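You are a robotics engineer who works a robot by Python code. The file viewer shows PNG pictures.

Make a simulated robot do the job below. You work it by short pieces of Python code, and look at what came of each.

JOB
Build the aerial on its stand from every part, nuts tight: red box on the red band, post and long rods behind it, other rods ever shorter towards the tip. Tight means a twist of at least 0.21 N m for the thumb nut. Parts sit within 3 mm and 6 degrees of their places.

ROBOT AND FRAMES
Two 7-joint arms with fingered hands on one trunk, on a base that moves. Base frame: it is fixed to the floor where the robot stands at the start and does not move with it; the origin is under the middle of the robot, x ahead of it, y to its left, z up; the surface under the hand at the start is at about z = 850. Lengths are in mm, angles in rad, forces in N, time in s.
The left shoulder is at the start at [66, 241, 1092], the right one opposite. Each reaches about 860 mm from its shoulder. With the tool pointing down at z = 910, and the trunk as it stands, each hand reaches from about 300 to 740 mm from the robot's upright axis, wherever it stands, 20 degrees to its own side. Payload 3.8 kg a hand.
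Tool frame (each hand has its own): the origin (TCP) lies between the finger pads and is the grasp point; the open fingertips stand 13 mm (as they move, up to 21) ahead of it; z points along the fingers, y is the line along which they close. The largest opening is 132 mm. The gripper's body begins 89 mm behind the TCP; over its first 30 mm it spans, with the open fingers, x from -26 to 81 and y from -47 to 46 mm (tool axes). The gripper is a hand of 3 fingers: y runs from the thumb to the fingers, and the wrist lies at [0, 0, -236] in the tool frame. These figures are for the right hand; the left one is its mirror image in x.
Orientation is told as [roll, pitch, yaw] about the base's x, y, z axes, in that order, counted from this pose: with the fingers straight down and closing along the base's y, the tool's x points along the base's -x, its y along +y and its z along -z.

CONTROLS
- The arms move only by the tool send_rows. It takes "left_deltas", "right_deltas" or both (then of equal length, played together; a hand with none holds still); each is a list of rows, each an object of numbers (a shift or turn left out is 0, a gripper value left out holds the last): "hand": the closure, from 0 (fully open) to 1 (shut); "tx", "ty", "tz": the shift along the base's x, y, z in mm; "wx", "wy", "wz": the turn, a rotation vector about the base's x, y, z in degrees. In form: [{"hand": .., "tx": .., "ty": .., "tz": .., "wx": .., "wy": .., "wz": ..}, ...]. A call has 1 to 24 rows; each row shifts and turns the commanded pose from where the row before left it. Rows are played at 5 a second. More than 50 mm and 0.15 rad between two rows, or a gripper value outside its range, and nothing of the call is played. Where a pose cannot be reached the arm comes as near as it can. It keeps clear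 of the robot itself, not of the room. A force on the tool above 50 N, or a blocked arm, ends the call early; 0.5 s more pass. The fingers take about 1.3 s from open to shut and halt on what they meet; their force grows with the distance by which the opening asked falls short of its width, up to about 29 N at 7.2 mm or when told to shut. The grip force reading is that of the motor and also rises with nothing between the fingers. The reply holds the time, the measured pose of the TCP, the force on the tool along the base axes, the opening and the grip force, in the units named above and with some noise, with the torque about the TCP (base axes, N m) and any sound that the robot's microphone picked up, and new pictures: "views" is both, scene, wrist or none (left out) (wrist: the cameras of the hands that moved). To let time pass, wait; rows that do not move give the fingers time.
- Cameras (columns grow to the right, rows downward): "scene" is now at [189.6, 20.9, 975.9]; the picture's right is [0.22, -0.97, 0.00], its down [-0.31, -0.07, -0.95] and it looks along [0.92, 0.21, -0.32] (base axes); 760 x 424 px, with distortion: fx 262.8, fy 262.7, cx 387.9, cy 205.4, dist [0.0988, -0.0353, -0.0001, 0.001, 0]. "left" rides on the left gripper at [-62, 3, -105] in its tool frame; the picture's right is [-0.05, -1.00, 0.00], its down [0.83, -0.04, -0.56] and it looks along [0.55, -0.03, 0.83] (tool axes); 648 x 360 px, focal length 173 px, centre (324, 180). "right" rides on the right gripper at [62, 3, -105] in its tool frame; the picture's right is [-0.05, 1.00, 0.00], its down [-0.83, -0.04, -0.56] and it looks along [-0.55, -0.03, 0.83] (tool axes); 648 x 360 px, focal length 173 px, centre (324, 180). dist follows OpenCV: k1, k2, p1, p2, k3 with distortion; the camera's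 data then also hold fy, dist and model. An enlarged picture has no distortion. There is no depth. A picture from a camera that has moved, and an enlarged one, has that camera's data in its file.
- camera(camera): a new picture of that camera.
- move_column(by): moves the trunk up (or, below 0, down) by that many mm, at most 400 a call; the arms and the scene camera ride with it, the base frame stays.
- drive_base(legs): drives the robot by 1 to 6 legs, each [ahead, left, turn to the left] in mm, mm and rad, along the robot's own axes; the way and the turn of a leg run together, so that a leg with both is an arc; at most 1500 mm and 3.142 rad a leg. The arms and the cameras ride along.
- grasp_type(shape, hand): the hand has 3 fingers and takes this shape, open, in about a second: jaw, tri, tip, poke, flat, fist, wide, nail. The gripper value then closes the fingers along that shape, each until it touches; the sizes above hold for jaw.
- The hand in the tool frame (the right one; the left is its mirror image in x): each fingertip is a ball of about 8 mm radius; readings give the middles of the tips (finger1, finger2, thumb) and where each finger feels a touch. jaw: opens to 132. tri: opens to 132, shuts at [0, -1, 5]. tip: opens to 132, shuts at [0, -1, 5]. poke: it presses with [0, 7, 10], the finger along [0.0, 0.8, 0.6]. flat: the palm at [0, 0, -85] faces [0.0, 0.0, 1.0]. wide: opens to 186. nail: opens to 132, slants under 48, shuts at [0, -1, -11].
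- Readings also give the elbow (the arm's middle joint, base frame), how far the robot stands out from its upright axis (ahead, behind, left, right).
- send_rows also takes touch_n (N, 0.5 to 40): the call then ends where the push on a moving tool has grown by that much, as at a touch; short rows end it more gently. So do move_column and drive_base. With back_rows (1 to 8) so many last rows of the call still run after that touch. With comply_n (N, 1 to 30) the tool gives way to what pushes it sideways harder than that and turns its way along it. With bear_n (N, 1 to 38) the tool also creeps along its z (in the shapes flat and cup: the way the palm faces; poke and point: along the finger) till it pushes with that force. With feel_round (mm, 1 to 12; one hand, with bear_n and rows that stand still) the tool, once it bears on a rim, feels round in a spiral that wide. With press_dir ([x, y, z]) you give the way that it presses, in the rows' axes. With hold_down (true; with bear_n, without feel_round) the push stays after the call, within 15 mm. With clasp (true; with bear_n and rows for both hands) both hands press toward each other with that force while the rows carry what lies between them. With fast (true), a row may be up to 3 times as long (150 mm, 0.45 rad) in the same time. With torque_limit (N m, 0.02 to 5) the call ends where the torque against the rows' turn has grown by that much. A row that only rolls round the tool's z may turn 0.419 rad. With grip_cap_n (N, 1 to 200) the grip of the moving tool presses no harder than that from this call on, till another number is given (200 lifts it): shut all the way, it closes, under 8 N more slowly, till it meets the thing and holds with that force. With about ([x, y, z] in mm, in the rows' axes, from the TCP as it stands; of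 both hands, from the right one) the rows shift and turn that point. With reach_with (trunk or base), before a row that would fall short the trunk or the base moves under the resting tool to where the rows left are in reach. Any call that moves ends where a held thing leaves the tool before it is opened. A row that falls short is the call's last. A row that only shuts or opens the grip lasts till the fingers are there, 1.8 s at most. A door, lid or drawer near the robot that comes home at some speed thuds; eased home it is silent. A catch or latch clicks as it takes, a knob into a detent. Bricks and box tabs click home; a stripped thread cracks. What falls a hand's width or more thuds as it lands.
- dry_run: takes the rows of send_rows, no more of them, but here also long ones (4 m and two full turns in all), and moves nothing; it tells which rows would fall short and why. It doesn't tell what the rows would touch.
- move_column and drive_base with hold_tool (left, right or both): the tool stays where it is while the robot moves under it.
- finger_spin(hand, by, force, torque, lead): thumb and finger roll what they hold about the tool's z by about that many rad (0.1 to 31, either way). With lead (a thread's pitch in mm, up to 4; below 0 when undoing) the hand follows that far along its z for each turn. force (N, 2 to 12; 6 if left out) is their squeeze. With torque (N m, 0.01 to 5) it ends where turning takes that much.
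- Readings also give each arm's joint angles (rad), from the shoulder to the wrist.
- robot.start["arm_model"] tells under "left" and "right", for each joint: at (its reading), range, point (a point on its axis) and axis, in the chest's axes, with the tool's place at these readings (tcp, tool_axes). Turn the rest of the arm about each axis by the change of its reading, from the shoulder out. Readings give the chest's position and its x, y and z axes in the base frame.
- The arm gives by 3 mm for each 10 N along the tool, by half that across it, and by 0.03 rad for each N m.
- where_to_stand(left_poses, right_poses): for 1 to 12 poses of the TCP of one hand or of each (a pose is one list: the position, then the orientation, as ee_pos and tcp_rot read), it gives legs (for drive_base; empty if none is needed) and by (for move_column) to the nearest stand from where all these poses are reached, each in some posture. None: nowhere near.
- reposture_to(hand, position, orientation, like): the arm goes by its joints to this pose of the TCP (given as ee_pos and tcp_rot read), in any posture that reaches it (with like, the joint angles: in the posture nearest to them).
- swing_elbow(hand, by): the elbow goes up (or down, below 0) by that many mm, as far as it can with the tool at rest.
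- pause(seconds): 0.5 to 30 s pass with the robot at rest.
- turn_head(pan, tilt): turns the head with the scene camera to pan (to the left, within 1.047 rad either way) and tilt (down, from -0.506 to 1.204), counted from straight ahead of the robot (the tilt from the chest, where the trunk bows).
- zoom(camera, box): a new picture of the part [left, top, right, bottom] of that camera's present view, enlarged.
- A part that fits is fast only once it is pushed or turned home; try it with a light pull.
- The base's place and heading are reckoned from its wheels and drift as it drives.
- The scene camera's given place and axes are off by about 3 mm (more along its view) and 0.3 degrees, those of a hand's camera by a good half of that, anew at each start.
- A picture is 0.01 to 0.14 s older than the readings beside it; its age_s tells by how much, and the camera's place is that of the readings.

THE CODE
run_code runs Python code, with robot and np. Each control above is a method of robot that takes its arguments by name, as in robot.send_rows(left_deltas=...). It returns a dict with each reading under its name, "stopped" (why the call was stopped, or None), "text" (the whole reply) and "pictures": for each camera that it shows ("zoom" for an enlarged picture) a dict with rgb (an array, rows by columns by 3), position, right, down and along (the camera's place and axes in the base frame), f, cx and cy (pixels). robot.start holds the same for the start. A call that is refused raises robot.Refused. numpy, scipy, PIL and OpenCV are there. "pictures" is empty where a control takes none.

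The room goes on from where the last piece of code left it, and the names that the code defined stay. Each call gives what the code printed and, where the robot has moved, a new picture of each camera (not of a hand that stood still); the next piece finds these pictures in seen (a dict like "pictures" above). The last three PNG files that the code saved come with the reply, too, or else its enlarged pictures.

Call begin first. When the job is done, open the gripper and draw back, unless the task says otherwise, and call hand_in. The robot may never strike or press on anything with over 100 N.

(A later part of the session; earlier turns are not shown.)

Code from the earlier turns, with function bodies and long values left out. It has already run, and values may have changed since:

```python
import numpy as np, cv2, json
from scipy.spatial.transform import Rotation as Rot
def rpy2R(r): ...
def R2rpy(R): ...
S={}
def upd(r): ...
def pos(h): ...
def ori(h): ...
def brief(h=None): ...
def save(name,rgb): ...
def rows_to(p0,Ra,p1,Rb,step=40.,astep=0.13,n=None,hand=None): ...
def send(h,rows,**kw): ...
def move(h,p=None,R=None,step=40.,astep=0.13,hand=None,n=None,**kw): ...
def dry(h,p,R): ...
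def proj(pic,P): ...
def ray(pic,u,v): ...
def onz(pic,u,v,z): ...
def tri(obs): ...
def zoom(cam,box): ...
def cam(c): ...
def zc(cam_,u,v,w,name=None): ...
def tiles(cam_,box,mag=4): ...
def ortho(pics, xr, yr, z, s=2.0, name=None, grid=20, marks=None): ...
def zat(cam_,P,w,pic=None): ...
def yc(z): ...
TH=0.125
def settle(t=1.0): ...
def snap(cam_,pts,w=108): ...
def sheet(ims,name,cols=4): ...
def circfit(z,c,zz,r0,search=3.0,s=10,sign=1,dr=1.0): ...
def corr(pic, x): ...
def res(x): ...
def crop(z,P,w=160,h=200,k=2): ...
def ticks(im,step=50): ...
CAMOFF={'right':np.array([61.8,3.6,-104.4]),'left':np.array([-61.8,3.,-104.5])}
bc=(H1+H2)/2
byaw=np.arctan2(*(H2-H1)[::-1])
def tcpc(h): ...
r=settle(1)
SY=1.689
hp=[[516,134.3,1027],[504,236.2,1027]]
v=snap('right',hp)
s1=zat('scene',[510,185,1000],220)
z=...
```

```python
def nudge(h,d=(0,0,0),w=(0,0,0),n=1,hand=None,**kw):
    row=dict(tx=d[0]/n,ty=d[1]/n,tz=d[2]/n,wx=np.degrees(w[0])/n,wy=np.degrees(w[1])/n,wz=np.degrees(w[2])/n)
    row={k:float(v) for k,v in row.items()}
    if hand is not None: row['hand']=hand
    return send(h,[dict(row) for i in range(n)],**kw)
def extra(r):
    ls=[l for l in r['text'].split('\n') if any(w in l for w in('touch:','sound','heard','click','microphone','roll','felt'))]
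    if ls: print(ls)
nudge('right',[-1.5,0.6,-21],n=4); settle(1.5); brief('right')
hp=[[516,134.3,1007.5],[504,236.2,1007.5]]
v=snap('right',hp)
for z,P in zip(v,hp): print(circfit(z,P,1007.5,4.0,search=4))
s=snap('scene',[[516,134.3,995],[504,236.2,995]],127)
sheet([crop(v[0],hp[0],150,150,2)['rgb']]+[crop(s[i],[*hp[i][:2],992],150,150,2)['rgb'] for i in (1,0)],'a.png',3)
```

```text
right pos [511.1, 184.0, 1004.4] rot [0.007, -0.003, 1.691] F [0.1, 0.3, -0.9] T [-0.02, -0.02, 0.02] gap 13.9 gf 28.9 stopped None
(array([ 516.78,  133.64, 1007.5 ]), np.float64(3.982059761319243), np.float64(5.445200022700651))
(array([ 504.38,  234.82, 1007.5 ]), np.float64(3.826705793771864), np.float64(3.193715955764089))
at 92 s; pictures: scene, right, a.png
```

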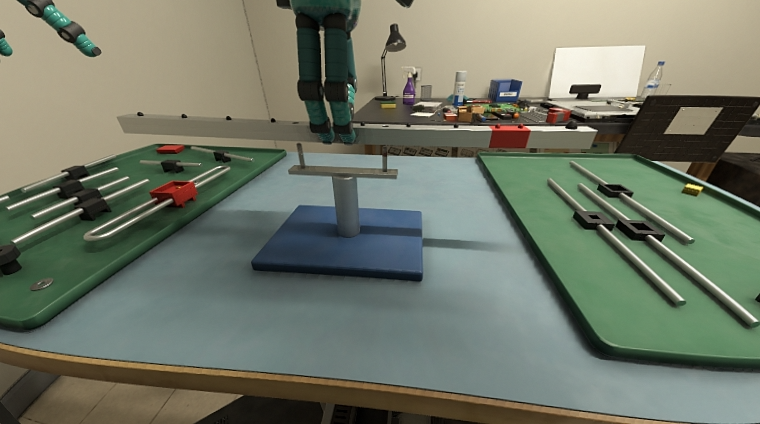

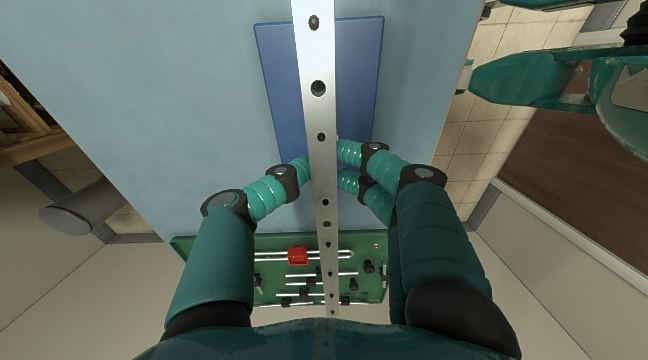

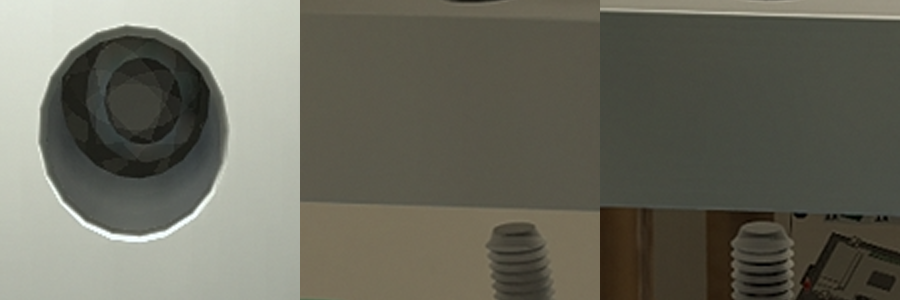

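```python
nudge('right',[-0.4,0.7,0])
r=nudge('right',[0,0,-14],n=10,touch_n=4); brief('right'); extra(r)
```

```text
right pos [510.4, 184.6, 990.4] rot [0.006, -0.003, 1.691] F [-0.4, -0.9, -1.2] T [-0.02, 0.02, 0.0] gap 13.9 gf 29.0 stopped None
['right_touch: [[12.2, 8.4, 4.6], [-12.0, 8.3, 3.4], [0.1, -9.3, 3.6]]']
at 95 s; pictures: scene, right
```

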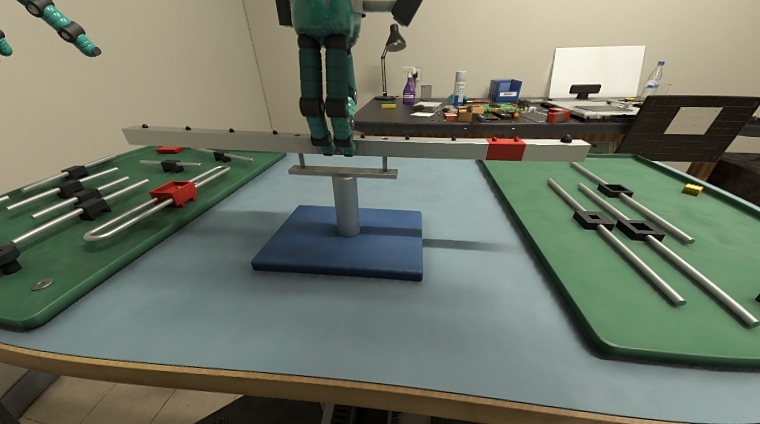

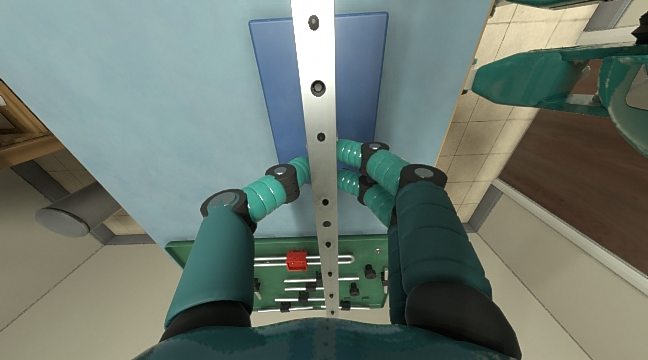

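```python
r=nudge('right',[0,0,-24],n=16,touch_n=4); brief('right'); extra(r)
settle(0.5);print(S['right_mean force'])
save('a.png',zat('scene',[510,185,970],200)['rgb'])
```

```text
STOPPED: stopped in row 16 (right hand): the force on the tool changed by as much as was asked; the commanded pose now lies on the row's line, as far along as the tool got
right pos [509.9, 185.5, 968.8] rot [0.008, -0.003, 1.691] F [-0.1, 0.2, 0.9] T [-0.02, 0.01, -0.01] gap 14.2 gf 28.9 stopped stopped in row 16 (right hand): the force on the tool changed by as much as was asked; the commanded pose now lies on the row's line, as far along as the tool got
['right_touch: [[11.4, 9.1, 4.8], [-11.8, 9.2, 3.3], [0.4, -9.1, 3.5]]']
[0.14, 0.05, 1.08]
at 100 s; pictures: scene, right, a.png
```

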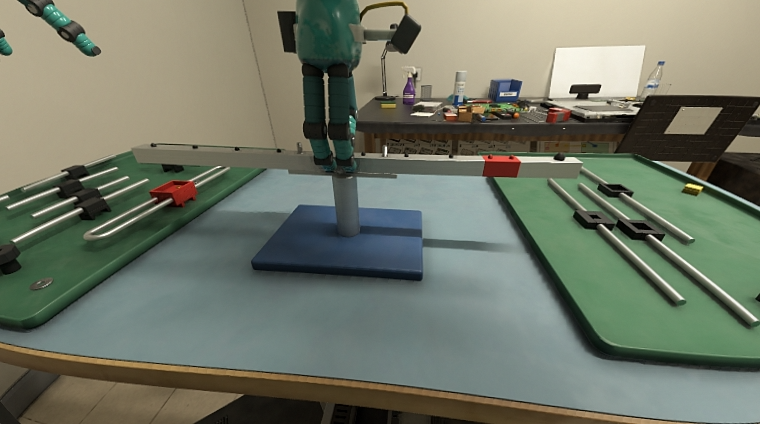

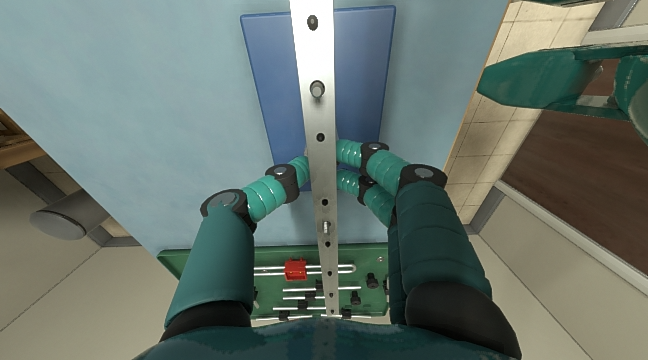

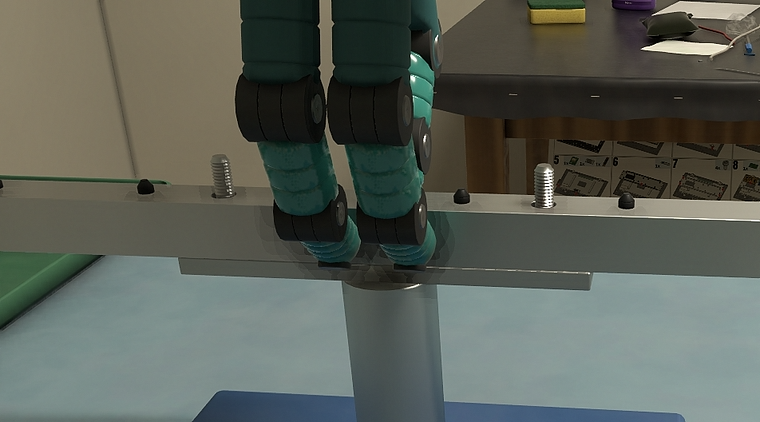

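```python
send('right',[{'hand':0.7}]); settle(0.5)
nudge('right',[0,0,80],n=4)
move('right',[520,-150,1080],[0,0,TH+0.3])
settle(1)
brief('left');print(S['left_joint angles'],S['right_joint angles'])
for P in ([375,480,858],[621,540,858],[370,535,880],[395,630,880],[516,134,990]):
    for y in (0,np.pi/2,np.pi,-np.pi/2):
        r=robot.where_to_stand(left_poses=[P+[0,0,TH+y]])
        print(P,round(y,2),r['text'].replace('\n',' '))
```

```text
left pos [532.6, 597.7, 1077.8] rot [0.0, -0.448, 0.124] F [0.0, 0.0, -1.1] T [0.0, -0.02, 0.01] gap 132.2 gf 0.1 stopped None
[-0.808, 2.443, 0.562, 1.208, -0.733, 0.855, -1.667] [1.731, 1.239, -1.269, 1.756, 1.836, -1.653, -0.967]
[375, 480, 858] 0 legs: [] by: 0.0
[375, 480, 858] 1.57 legs: [] by: 0.0
[375, 480, 858] 3.14 legs: [] by: 0.0
[375, 480, 858] -1.57 legs: [] by: 0.0
[621, 540, 858] 0 legs: [[75.0, 0.0, 0.0], [0.0, 0.0, -0.262]] by: -100.0
[621, 540, 858] 1.57 legs: [[75.0, 0.0, 0.0], [0.0, 0.0, -0.262]] by: -100.0
[621, 540, 858] 3.14 legs: [[75.0, 0.0, 0.0], [0.0, 0.0, -0.262]] by: -100.0
[621, 540, 858] -1.57 legs: [[75.0, 0.0, 0.0], [0.0, 0.0, -0.262]] by: -100.0
[370, 535, 880] 0 legs: [] by: 0.0
[370, 535, 880] 1.57 legs: [] by: 0.0
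[370, 535, 880] 3.14 legs: [] by: 0.0
[370, 535, 880] -1.57 legs: [] by: 0.0
[395, 630, 880] 0 legs: [] by: -100.0
[395, 630, 880] 1.57 legs: [] by: -100.0
[395, 630, 880] 3.14 legs: [] by: -100.0
[395, 630, 880] -1.57 legs: [] by: -100.0
[516, 134, 990] 0 legs: [[75.0, 0.0, 0.0]] by: 0.0
[516, 134, 990] 1.57 legs: [[75.0, 0.0, 0.0]] by: 0.0
[516, 134, 990] 3.14 legs: [[75.0, 0.0, 0.0]] by: 0.0
[516, 134, 990] -1.57 legs: [[75.0, 0.0, 0.0]] by: 0.0
at 106 s; pictures: scene, right
```

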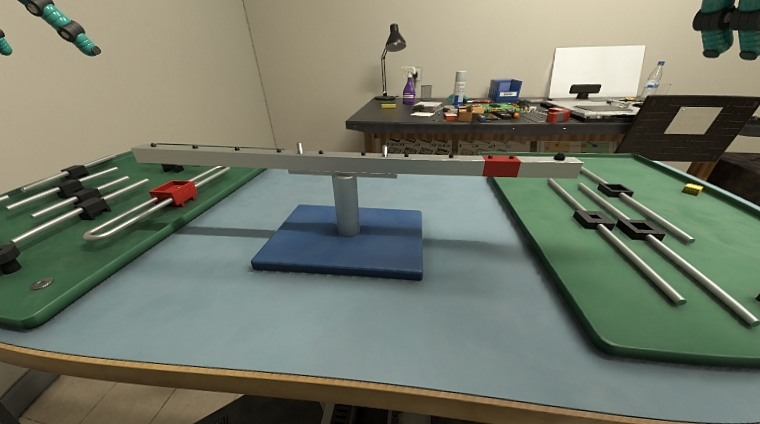

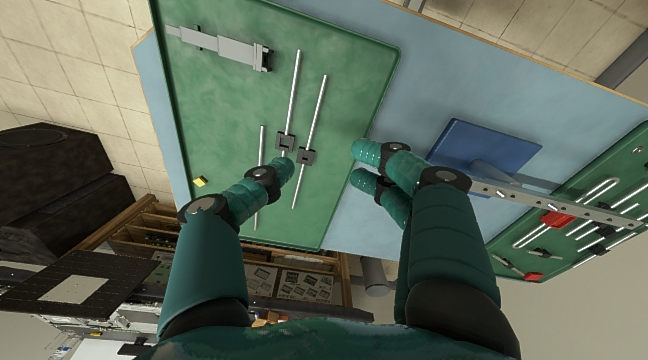

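```python
move('right',[400,-200,1090],[0,0,TH+0.3])
move('left',[430,430,1100],[0,0,TH])
r=upd(robot.drive_base(legs=[[0,130,0]])); print(S['robot x, y, heading'],r['stopped'])
brief()
try:
    r=upd(robot.reposture_to(hand='left',position=[420,500,1080],orientation=[0,0,TH+np.pi],like=[1.7,1.0,-1.3,1.6,1.8,-1.7,-0.7]))
    print(r['stopped'],S['left_joint angles'],S['left_elbow'])
except robot.Refused as e: print(e)
settle(1);brief('left')
```

```text
[23.1, 162.5, 0.123] None
left pos [414.4, 561.4, 1100.7] rot [0.0, -0.001, 0.125] F [0.2, 0.9, 0.0] T [-0.05, -0.02, 0.01] gap 132.2 gf 0.1 stopped None
right pos [386.4, -70.6, 1093.4] rot [-0.004, 0.001, 0.422] F [-0.2, 0.4, 0.0] T [-0.02, 0.02, 0.02] gap 40.1 gf 0.1 stopped None
None [1.621, 1.36, -1.162, 1.813, 1.826, -1.693, -0.728] [178.7, 673.0, 1271.1]
left pos [420.5, 500.1, 1080.3] rot [0.0, 0.006, -3.017] F [-0.3, 0.3, -0.1] T [0.01, -0.02, -0.01] gap 132.2 gf 0.0 stopped None
at 117 s; pictures: scene, right, left
```

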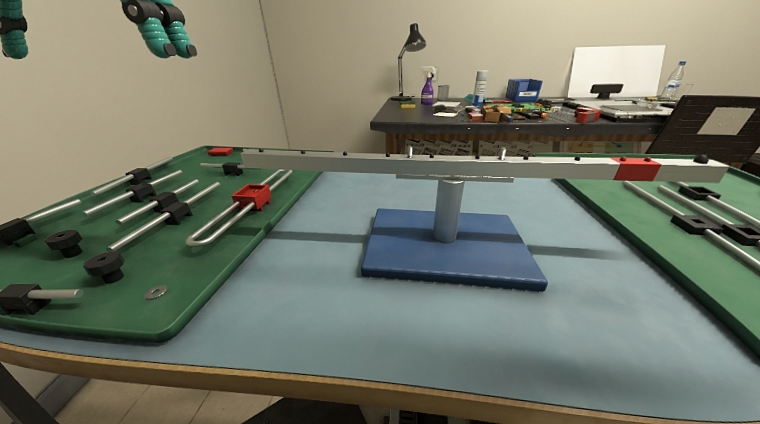

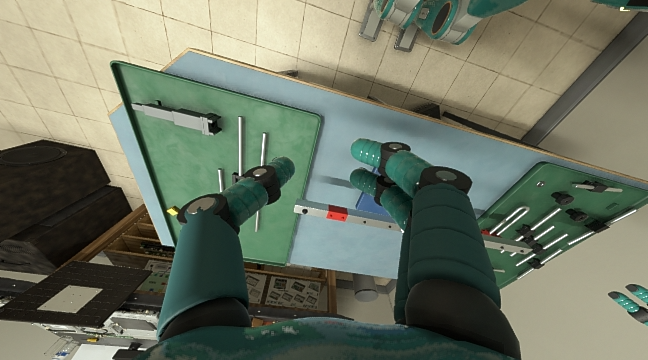

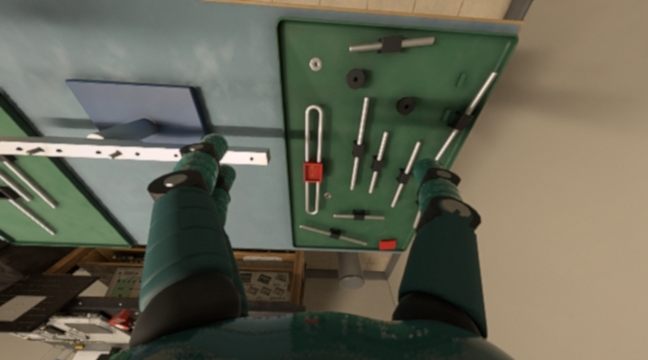

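```python
r=upd(robot.grasp_type(shape='nail',hand='left'))
W1=np.array([370,474.])
lv=[]
for P,y in (([370,474,960],np.pi),([370,474,920],np.pi),([370,474,920],np.pi+0.8),([370,474,920],np.pi-0.8)):
    move('left',P,[0,0,TH+y]);settle(1.2)
    z=snap('left',[[*W1,856]])[0];lv.append(z)
    print(circfit(z,W1,856,9.0,search=6,s=6,sign=-1), z['R'].T@(z['position']-z['tcp']))
for c in (0.6,0.7,0.8):
    send('left',[{'hand':c}]);settle(0.5);print(c,S['left_finger_gap'],S['left_fingertips'])
upd(robot.turn_head(pan=0.7,tilt=0.6))
sheet([z['rgb'][::2,::2] for z in lv],'a.png',2)
save('b.png',zat('scene',[370,474,900],250)['rgb'])
```

```text
(array([370.36, 467.62, 856.  ]), np.float64(9.197816844943949), np.float64(0.7496929599603089)) [ -62.43    2.72 -106.62]
(array([362.72, 476.62, 856.  ]), np.float64(9.002121380743885), np.float64(3.6538541244621934)) [ -61.71    4.22 -105.32]
(array([363.25, 476.09, 856.  ]), np.float64(8.998433742498989), np.float64(3.2753665863411974)) [ -62.62    3.14 -106.19]
(array([363.47, 477.52, 856.  ]), np.float64(8.892259133417824), np.float64(5.567013547840213)) [ -61.21    3.83 -105.12]
0.6 52.5 [[-11.7, 35.6, -7.6], [11.7, 34.9, -7.8], [-0.6, -36.9, -8.8]]
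0.7 40.3 [[-11.0, 27.5, -11.4], [11.8, 27.8, -11.0], [-0.4, -28.7, -12.4]]
0.8 25.3 [[-11.9, 21.4, -11.5], [12.7, 21.2, -11.2], [0.4, -21.7, -11.4]]
at 137 s; pictures: scene, left, a.png, b.png
```

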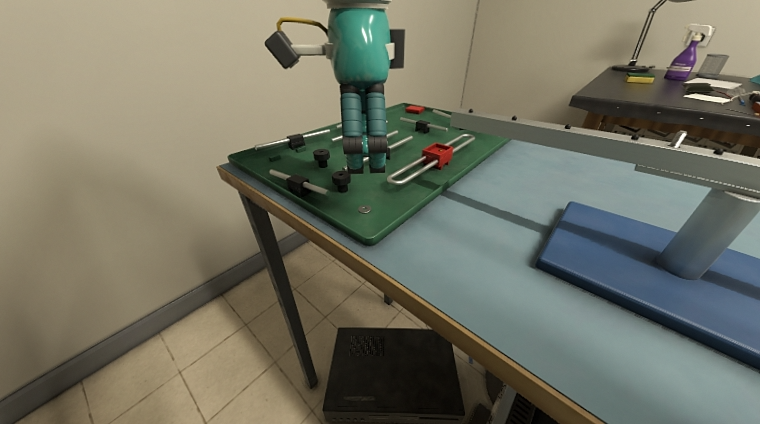

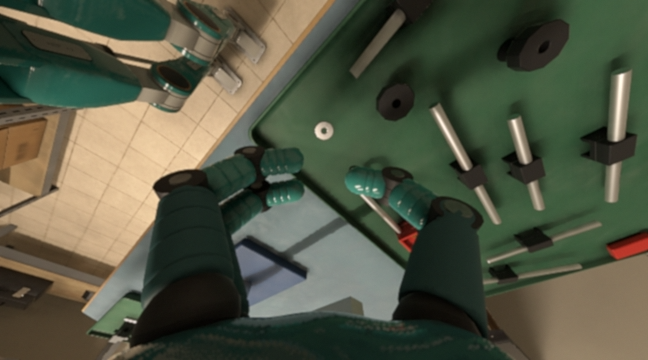

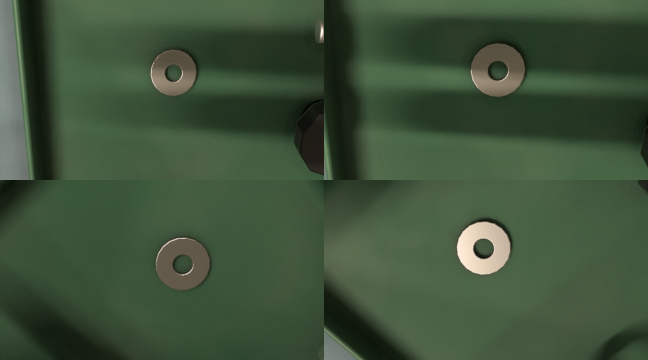

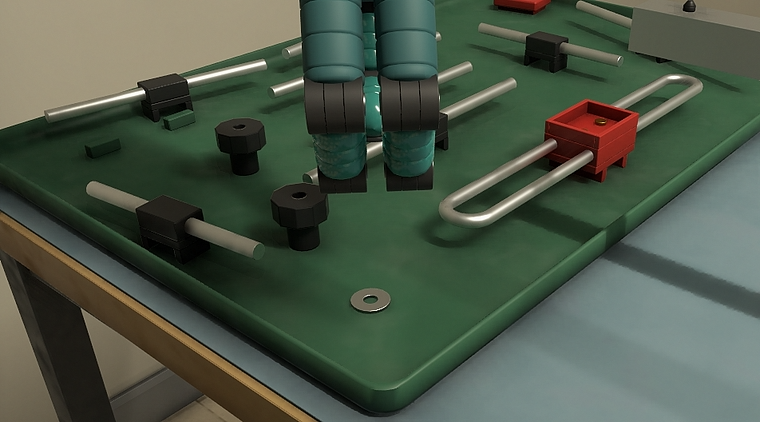

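```python
CAMOFF['left']=np.array([-61.9,3.4,-105.6])
def precise(h,p,R,tol=0.5,it=3,step=40):
    R=np.array(R,float)
    if R.shape==(3,): R=rpy2R(R)
    move(h,p,R,step=step);settle(0.7)
    for i in range(it):
        e=np.array(p)-(0.7*tcpc(h)+0.3*pos(h));w=Rot.from_matrix(R@ori(h).T).as_rotvec()
        if np.linalg.norm(e)<tol and np.linalg.norm(w)<0.006: break
        if np.linalg.norm(e)>15: print('far off',e);break
        nudge(h,e,w);settle(0.6)
    return e
W1=np.array([363.2,476.8]);yw=TH+np.pi-0.8
send('left',[{'hand':0.77}])
print(precise('left',[*W1,868],[0,0,yw],step=15));brief('left');print(S['left_fingertips'])
z=snap('left',[[*W1,856]],160)[0];print(circfit(z,W1,856,9.0,search=3,s=6,sign=-1),tcpc('left'))
save('a.png',z['rgb']);save('b.png',zat('scene',[*W1,865],127)['rgb'])
```

```text
[ 1.71  0.06 -0.94]
left pos [364.2, 476.4, 866.6] rot [0.004, 0.0, 2.466] F [0.4, 0.0, -0.7] T [-0.01, 0.01, 0.01] gap 28.5 gf 0.0 stopped None
[[-11.9, 23.3, -9.5], [12.6, 23.1, -10.0], [-0.1, -24.9, -12.4]]
(array([363.7 , 477.97, 856.  ]), np.float64(8.952550785331146), np.float64(5.84608686814374)) [363.96 477.01 867.99]
at 142 s; pictures: scene, left, a.png, b.png
```

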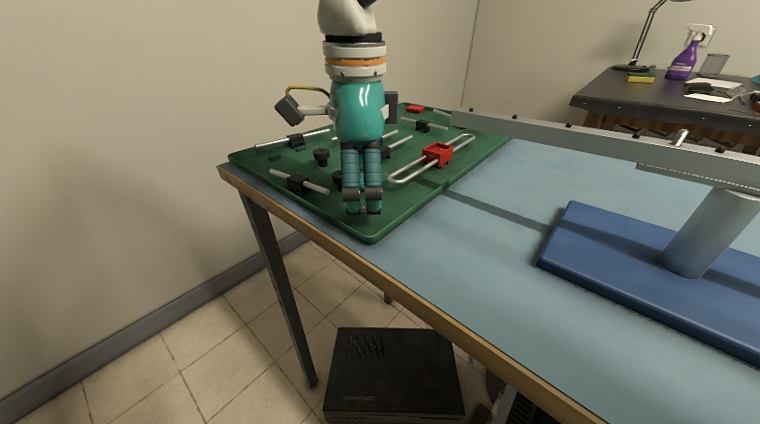

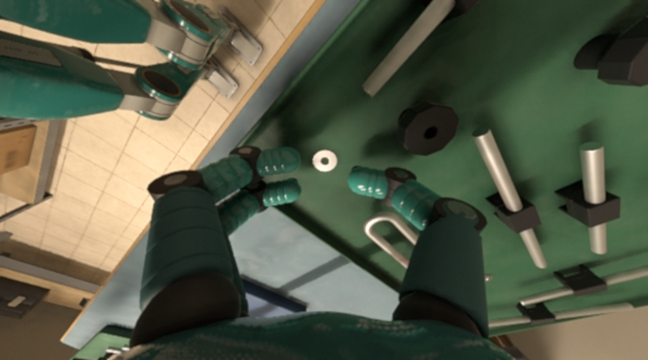

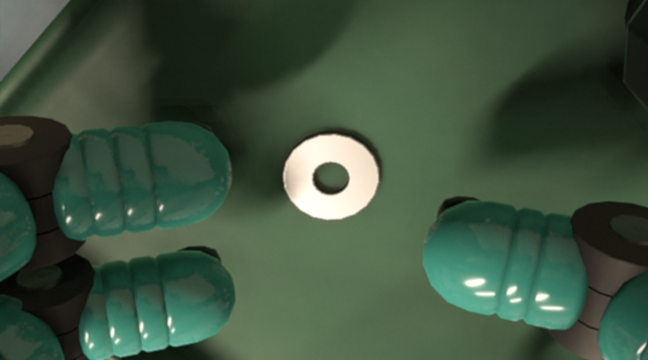

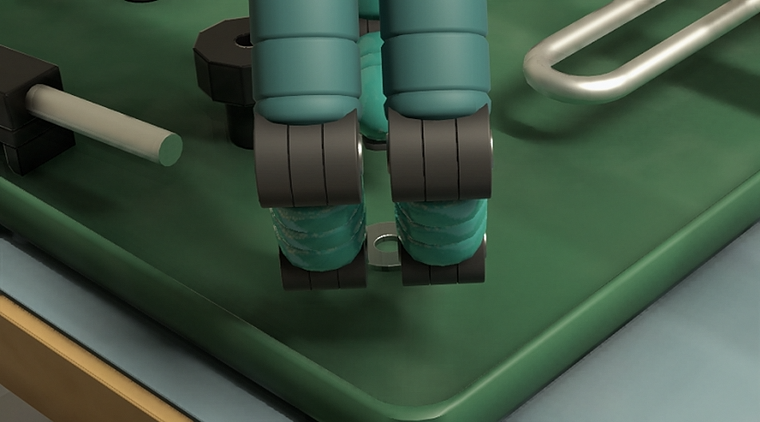

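```python
nudge('left',[-0.5,0.4,-6],n=2,touch_n=2); brief('left')
r=send('left',[{}]*10,bear_n=3); brief('left'); extra(r); print(S['left_fingertips'])
save('b.png',zat('scene',[*W1,865],127)['rgb'])
```

```text
left pos [364.3, 476.2, 861.7] rot [0.005, 0.0, 2.466] F [0.5, 0.0, 0.0] T [0.02, -0.03, 0.0] gap 28.5 gf 0.0 stopped None
left pos [364.4, 475.8, 851.0] rot [0.004, 0.0, 2.466] F [-1.4, -1.0, 2.8] T [-0.03, 0.01, -0.03] gap 28.7 gf 0.0 stopped None
['left_touch: [[-12.3, 18.5, -3.9], [11.8, 18.0, -3.0], [-0.2, -24.5, -2.8]]']
[[-11.8, 22.7, -11.3], [12.3, 23.1, -11.2], [-0.1, -24.9, -12.4]]
at 145 s; pictures: scene, left, b.png
```

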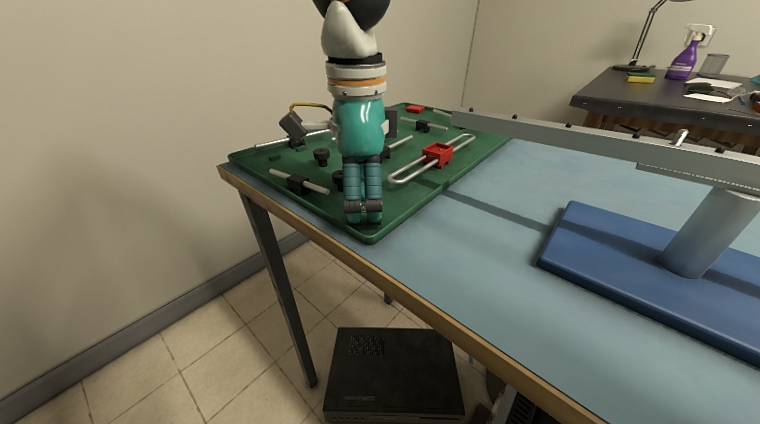

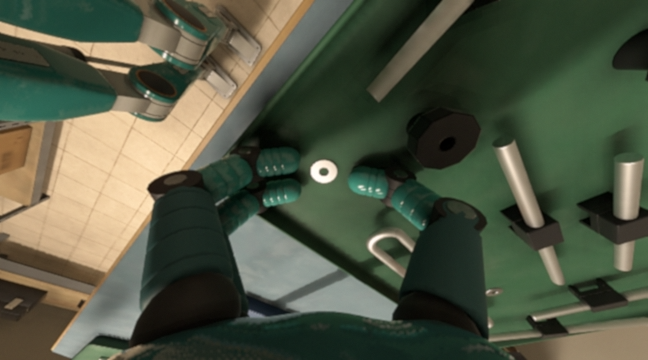

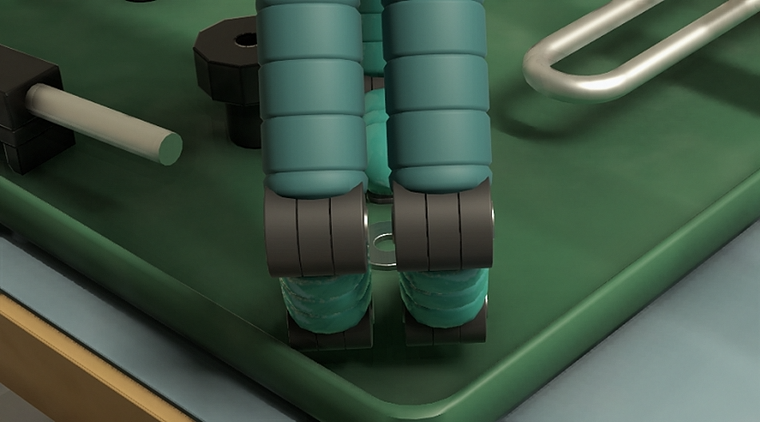

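```python
r=send('left',[{'hand':1.0},{},{},{}],bear_n=3,grip_cap_n=5); brief('left'); extra(r); print(S['left_fingertips'])
r=nudge('left',[0,0,24],n=3); settle(0.5);brief('left'); extra(r); print(S['left_fingertips'])
save('a.png',zc('left',324,172,120)['rgb']);save('b.png',zat('scene',[*W1,870],127)['rgb'])
```

```text
left pos [363.9, 477.3, 851.4] rot [0.002, 0.0, 2.466] F [0.4, 1.3, 5.5] T [0.0, -0.03, 0.0] gap 5.3 gf 5.0 stopped None
['left_touch: [[-8.7, 4.5, -3.0], [7.7, 4.0, -3.0], [1.9, -10.7, -3.8]]']
[[-11.9, 9.4, -9.9], [12.3, 9.4, -10.3], [0.5, -15.3, -10.2]]
left pos [365.3, 476.6, 873.3] rot [0.004, 0.0, 2.466] F [-0.3, 0.7, 0.7] T [0.02, 0.03, 0.0] gap 6.3 gf 5.4 stopped None
['left_touch: [[-6.4, 4.5, -3.9], [7.1, 4.1, -3.6], [3.1, -10.2, -2.7]]']
[[-12.0, 8.8, -11.0], [11.4, 9.2, -10.7], [-0.2, -15.1, -11.7]]
at 148 s; pictures: scene, left, a.png, b.png
```

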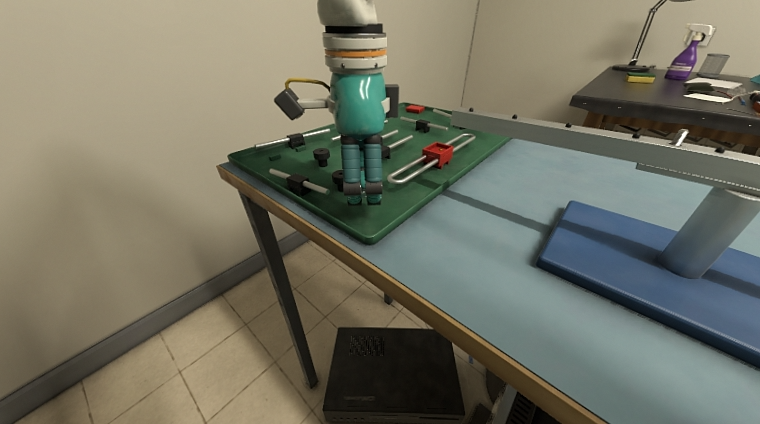

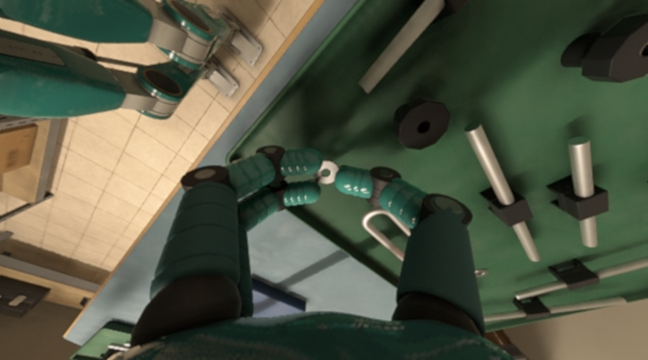

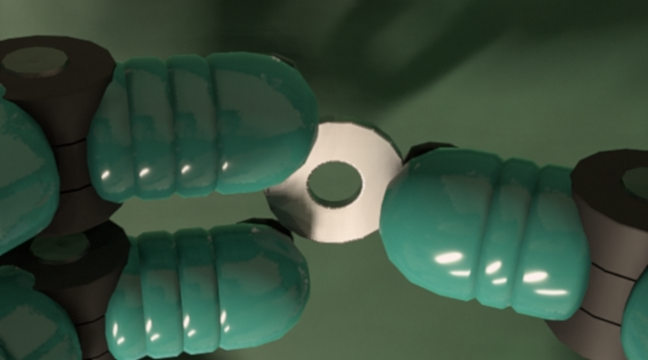

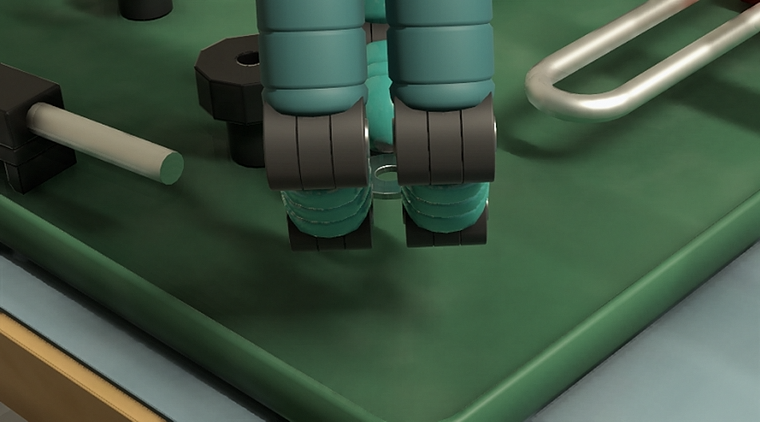

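```python
def held_washer():
    t=tcpc('left');z=snap('left',[t+[0,0,4.3]])[0]
    P,r_,q=circfit(z,t,t[2]+4.3,3.3,search=4,sign=1)
    return P,r_,q,t,z
P,r_,q,t,z=held_washer();print(P,r_,q,ori('left').T@(P-t))
move('left',[380,460,1030],[0,0,yw],step=15)
print(dry('left',[516,134,1015],[0,0,SY]))
move('left',[516,134,1030],[0,0,SY],step=25,astep=0.1)
upd(robot.turn_head(pan=-0.15,tilt=0.3))
precise('left',[516,134,1012],[0,0,SY],it=1);brief('left')
P,r_,q,t,z=held_washer();print(P,r_,q,ori('left').T@(P-t))
a=snap('left',[[516,134,985]])[0];b=snap('scene',[[516,134,990]],127)[0]
ca=crop(a,[516,134,985],200,200,2);cb=crop(b,[516,134,990],200,200,2)
sheet([ticks(ca['rgb']),ticks(cb['rgb'])],'a.png',2)
```

```text
[364.6  478.27 878.49] 3.525497165083235 5.004235521770459 [-0.37 -1.3  -4.31]
every row is in reach
left fingertips at the last pose, as now bent (base frame): [[506.0, 146.0, 1026.0], [509.0, 122.0, 1026.0], [531.0, 137.0, 1027.0]]
left pos [516.3, 135.5, 1011.8] rot [-0.004, 0.004, 1.691] F [0.1, -0.8, 0.0] T [-0.03, 0.01, -0.02] gap 4.9 gf 4.9 stopped None
[ 516.81  136.41 1016.46] 3.615012618654036 4.416787214750316 [-1.14 -1.51 -4.3 ]
at 158 s; pictures: scene, left, a.png
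```

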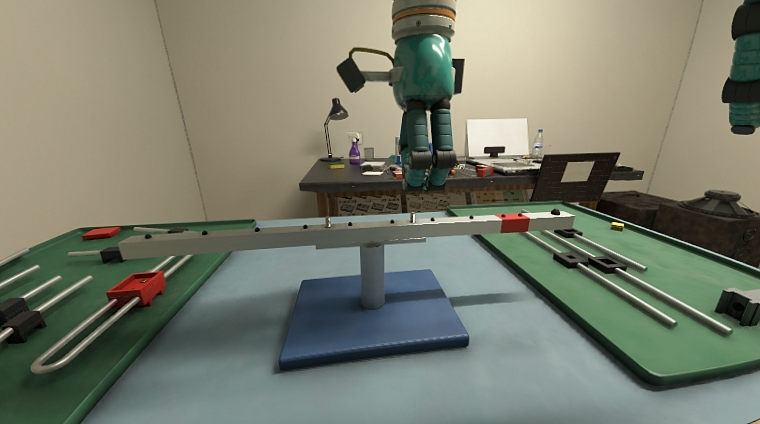

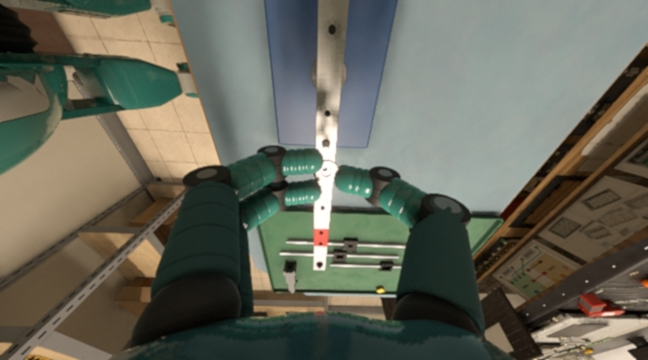

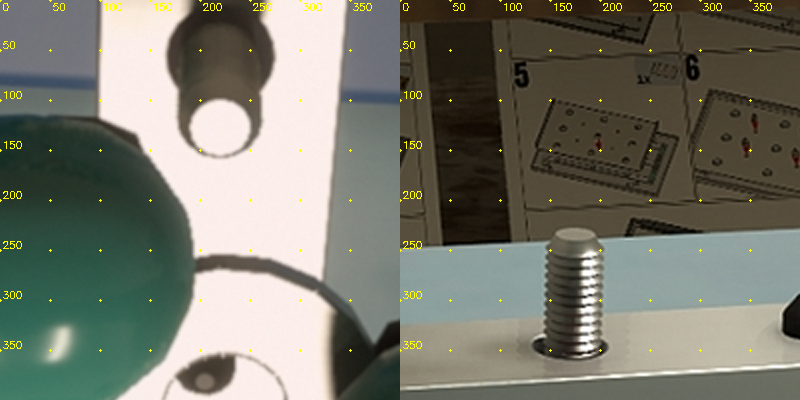

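```python
print(tri([(ca,219,127),(cb,174,234)]),onz(ca,219,127,985))
T1=onz(ca,219,127,985)
d=np.array([T1[0]-P[0],T1[1]-P[1],989.5-P[2]]);print(d)
nudge('left',d,n=5);settle(1)
P,r_,q,t,z=held_washer();print(P,r_,q,ori('left').T@(P-t))
b=snap('scene',[T1],127)[0]
ca=crop(z,P,200,200,2);cb=crop(b,T1,200,200,2)
sheet([ticks(ca['rgb']),ticks(cb['rgb'])],'a.png',2)
```

```text
(array([516.33, 138.17, 985.82]), [1.78, 1.78]) [516.31 139.75 985.  ]
[ -0.51   3.34 -26.96]
[515.7  139.08 990.05] 3.5957632390474488 4.701674661419157 [-0.74 -1.35 -4.31]
at 161 s; pictures: scene, left, a.png
```

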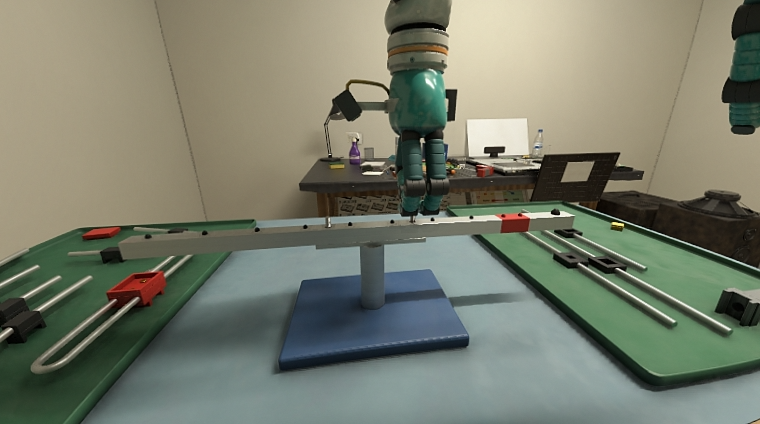

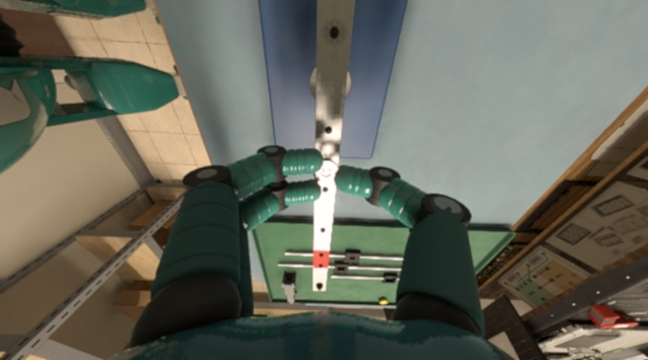

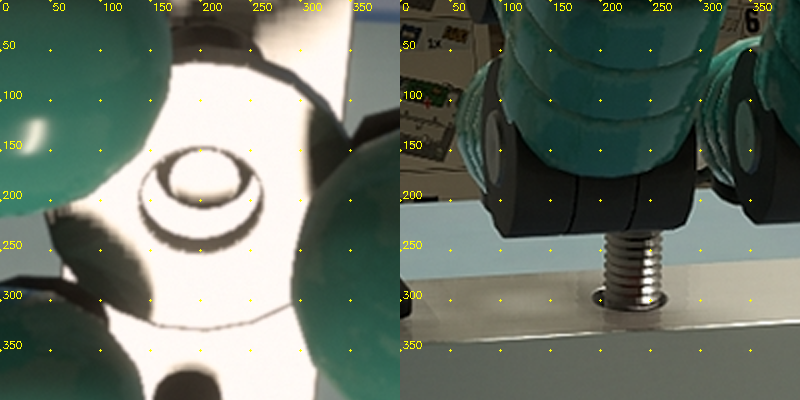

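```python
nudge('left',[0.25,-0.3,-2.0],n=2,touch_n=1.5);settle(1)
P,r_,q,t,z=held_washer();print(P,r_,q,ori('left').T@(P-t));brief('left')
ca=crop(z,P,200,200,2)
sheet([ticks(ca['rgb'])],'a.png',1)
```

```text
[516.91 138.8  988.65] 3.588400900105782 4.640335085847187 [-0.93 -1.59 -4.31]
left pos [516.0, 138.9, 982.9] rot [0.005, 0.001, 1.69] F [0.1, -0.2, 0.1] T [0.0, 0.01, 0.02] gap 4.9 gf 5.4 stopped None
at 163 s; pictures: scene, a.png
```

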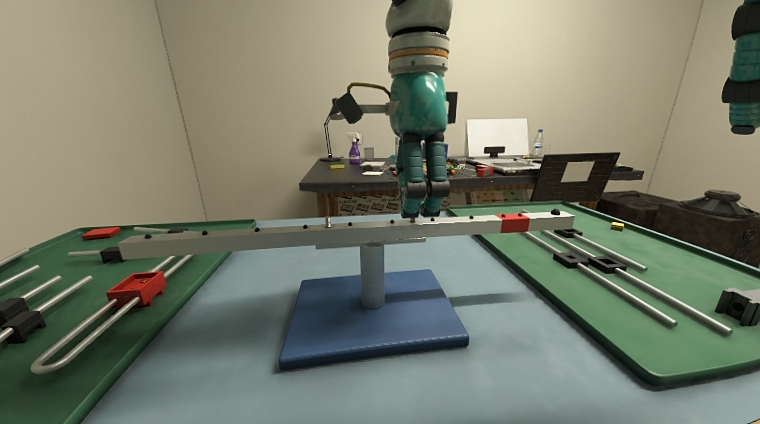

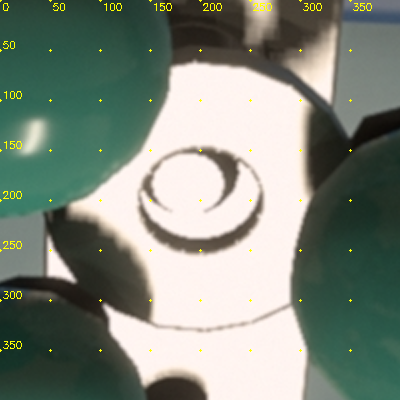

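```python
nudge('left',[-0.7,0,0])
r=nudge('left',[0,0,-7],n=7,touch_n=1.5);settle(0.6)
brief('left')
z=snap('left',[tcpc('left')+[0,0,4.3]])[0]
save('a.png',z['rgb'])
```

```text
left pos [514.7, 139.5, 976.9] rot [0.005, 0.001, 1.69] F [-0.1, 0.0, 0.2] T [-0.01, -0.04, -0.03] gap 4.3 gf 4.8 stopped None
at 165 s; pictures: scene, left, a.png
```

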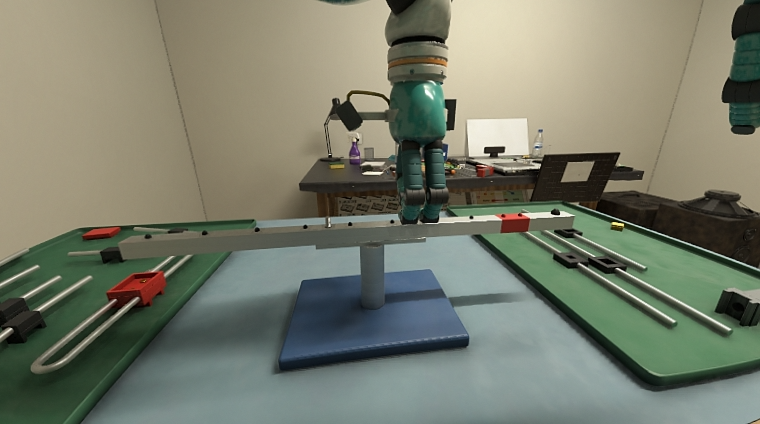

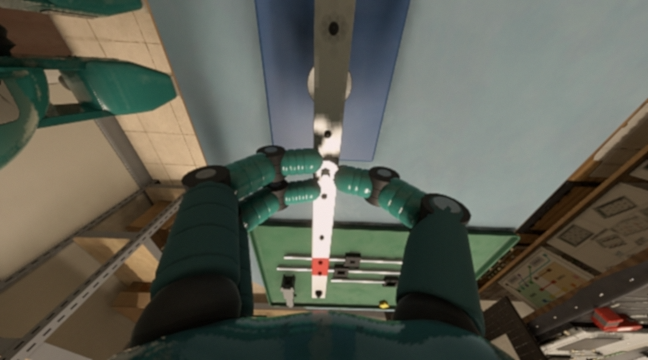

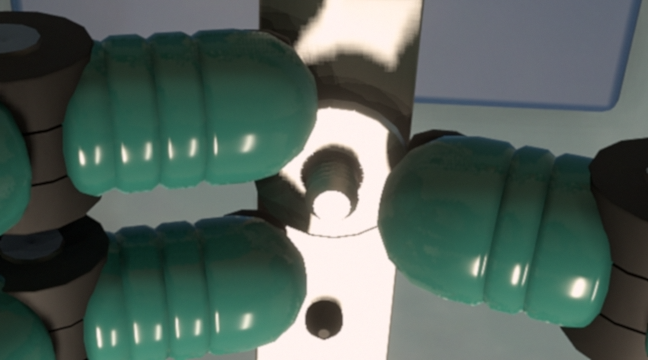

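```python
r=nudge('left',[0,0,-4],n=4,touch_n=1.5)
send('left',[{'hand':0.75}]);settle(0.5)
nudge('left',[0,0,55],n=4);settle(0.5)
save('a.png',zat('scene',T1,127)['rgb'])
W2=np.array([619,545.])
for y in (np.pi/2,np.pi*0.75,np.pi):
    print(y,dry('left',[*W2,851],[0,0,TH+y])[:300])
```

```text
1.5707963267948966 left hand would fall short: row 5 (row 5: joint 7 at its end (1 is at the shoulder); short by 12.0 mm and 0.0 rad; the last pose is in reach with the trunk moved by -100.0 mm; with reach_with the robot looks for a place from which the rows are in reach)
left fingertips at the last pose, as now bent 
2.356194490192345 left hand would fall short: row 5 (row 5: the arm is stretched; short by 5.0 mm and 0.0 rad; the last pose is in reach with the trunk moved by -100.0 mm; with reach_with the robot looks for a place from which the rows are in reach)
left fingertips at the last pose, as now bent (base frame): [[595.0,
3.141592653589793 left hand would fall short: row 6 (row 6: the arm is stretched; short by 5.0 mm and 0.017 rad; the last pose is in reach with the trunk moved by -100.0 mm; with reach_with the robot looks for a place from which the rows are in reach)
left fingertips at the last pose, as now bent (base frame): [[610.
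at 170 s; pictures: scene, left, a.png
```

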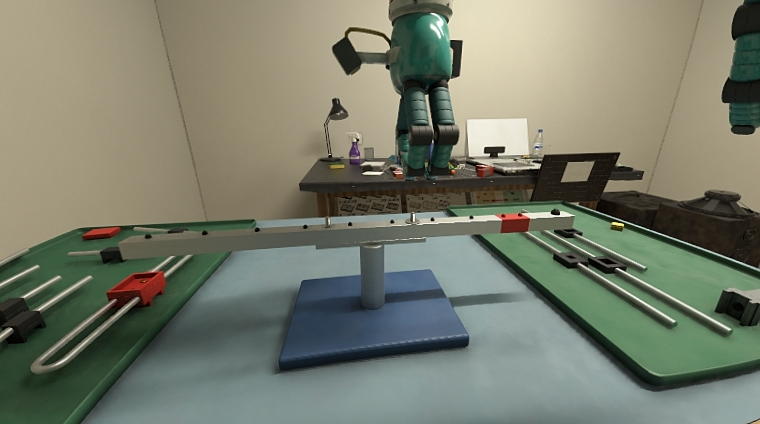

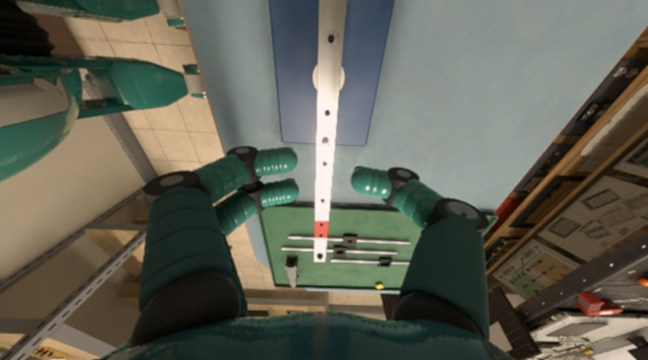

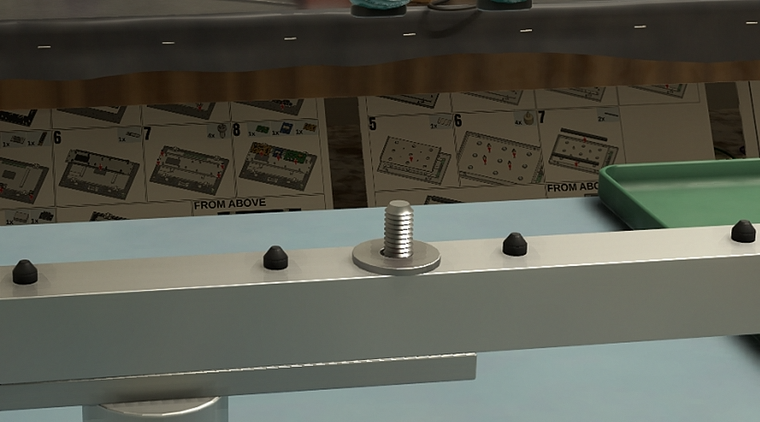

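```python
move('left',[520,330,1050],[0,0,TH+2.0])
move('left',[600,530,1030],[0,0,TH+2.2])
r=upd(robot.move_column(by=-60,hold_tool='both'));print(r['stopped'],S['chest position'],S['chest axes'],S['trunk travel left (down, up)']);brief()
for y in (np.pi/2-0.2,np.pi/2,np.pi*0.75,np.pi):
    print(y,dry('left',[*W2,851],[0,0,TH+y])[:200])
move('left',[*W2,960],[0,0,TH+2.0]);settle(1)
TT=tiles('left',[240,40,420,220],5)
ortho(TT,(520,720),(460,640),856,4,'a.png');
print(S['left_joint angles'])
```

```text
None [46.6, 166.2, 1123.5] [[0.9283, 0.1151, -0.3537], [-0.123, 0.9924, 0.0], [0.351, 0.0435, 0.9354]] [-420.0, 62.0]
left pos [600.0, 531.9, 1028.8] rot [-0.003, -0.003, 2.325] F [0.6, -1.0, 1.0] T [-0.02, -0.02, 0.01] gap 32.6 gf 0.0 stopped None
right pos [385.6, -71.4, 1094.1] rot [-0.004, 0.0, 0.42] F [0.5, 0.6, -0.2] T [0.0, 0.02, -0.03] gap 40.1 gf 0.0 stopped None
1.3707963267948966 every row is in reach
left fingertips at the last pose, as now bent (base frame): [[595.0, 559.0, 861.0], [594.0, 535.0, 861.0], [644.0, 543.0, 862.0]]
1.5707963267948966 every row is in reach
left fingertips at the last pose, as now bent (base frame): [[593.0, 554.0, 861.0], [596.0, 530.0, 861.0], [644.0, 548.0, 862.0]]
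2.356194490192345 every row is in reach
left fingertips at the last pose, as now bent (base frame): [[594.0, 534.0, 861.0], [613.0, 519.0, 861.0], [634.0, 566.0, 862.0]]
3.141592653589793 every row is in reach
left fingertips at the last pose, as now bent (base frame): [[610.0, 520.0, 862.0], [634.0, 523.0, 862.0], [615.0, 571.0, 862.0]]
[1.817, 0.991, -1.19, 0.97, 1.592, -1.691, -2.325]
at 176 s; pictures: scene, left, a.png
```

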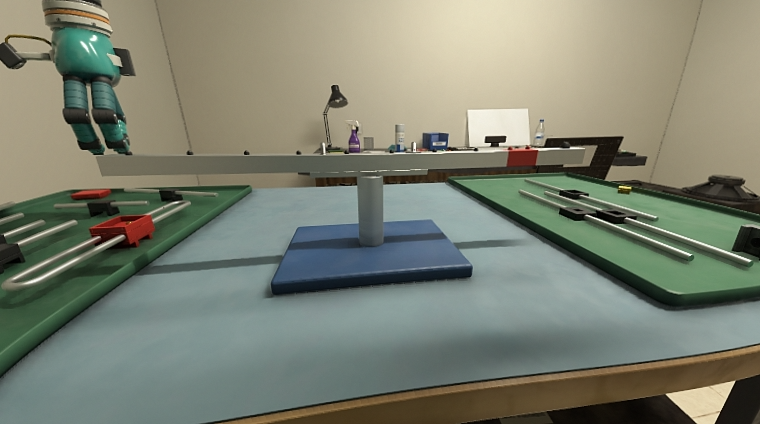

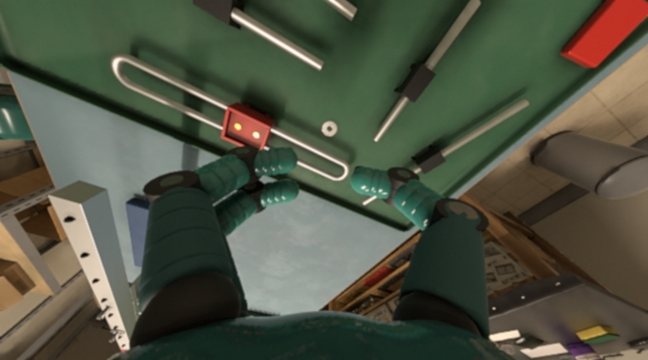

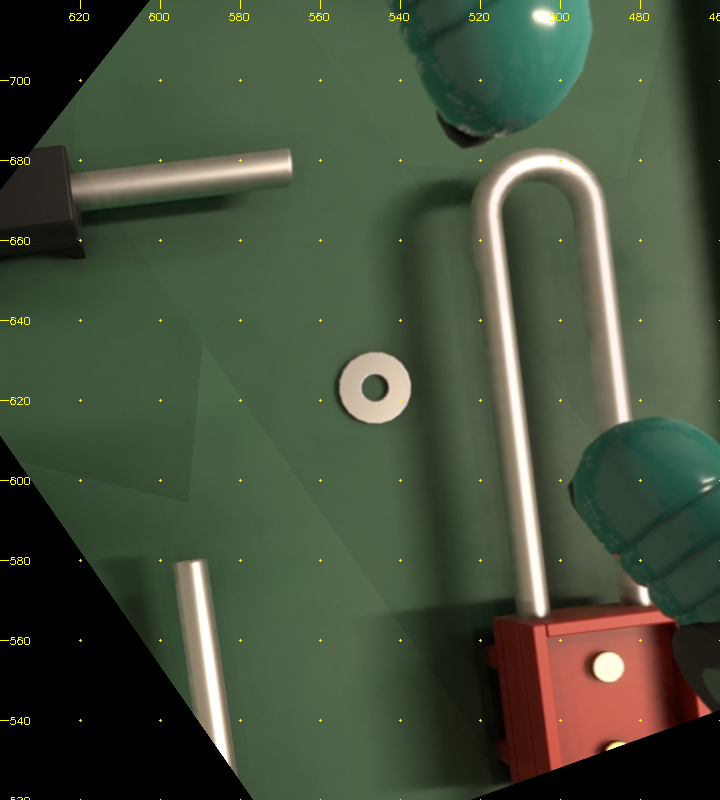

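```python
W2=np.array([623,546.3]);yw=TH+np.pi/2-0.17
send('left',[{'hand':0.77}])
precise('left',[*W2,905],[0,0,yw],it=1,step=15)
z=snap('left',[[*W2,856]])[0];P,r_,q=circfit(z,W2,856,9.0,search=3,s=6,sign=-1);print(P,r_,q)
W2=P[:2];ty=ori('left')[:2,1]
tg=W2+0.9*ty
t=tcpc('left');nudge('left',[*(tg-t[:2]),0]);r=nudge('left',[0,0,862-t[2]],n=10,touch_n=2);settle(0.7);brief('left')
z=snap('left',[[*W2,856]],200)[0];P,r_,q=circfit(z,W2,856,9.0,search=3,s=6,sign=-1);print(P,r_,q,tcpc('left'))
save('a.png',z['rgb'])
```

```text
[624.86 544.43 856.  ] 8.878907721355105 5.996542042088864
left pos [624.6, 546.3, 863.2] rot [0.001, -0.001, 1.523] F [-0.2, 0.7, 0.0] T [0.04, -0.02, 0.0] gap 30.5 gf 0.0 stopped None
[623.73 545.54 856.  ] 8.886554791866132 5.156034147213553 [624.14 545.32 861.43]
at 184 s; pictures: scene, left, a.png
```

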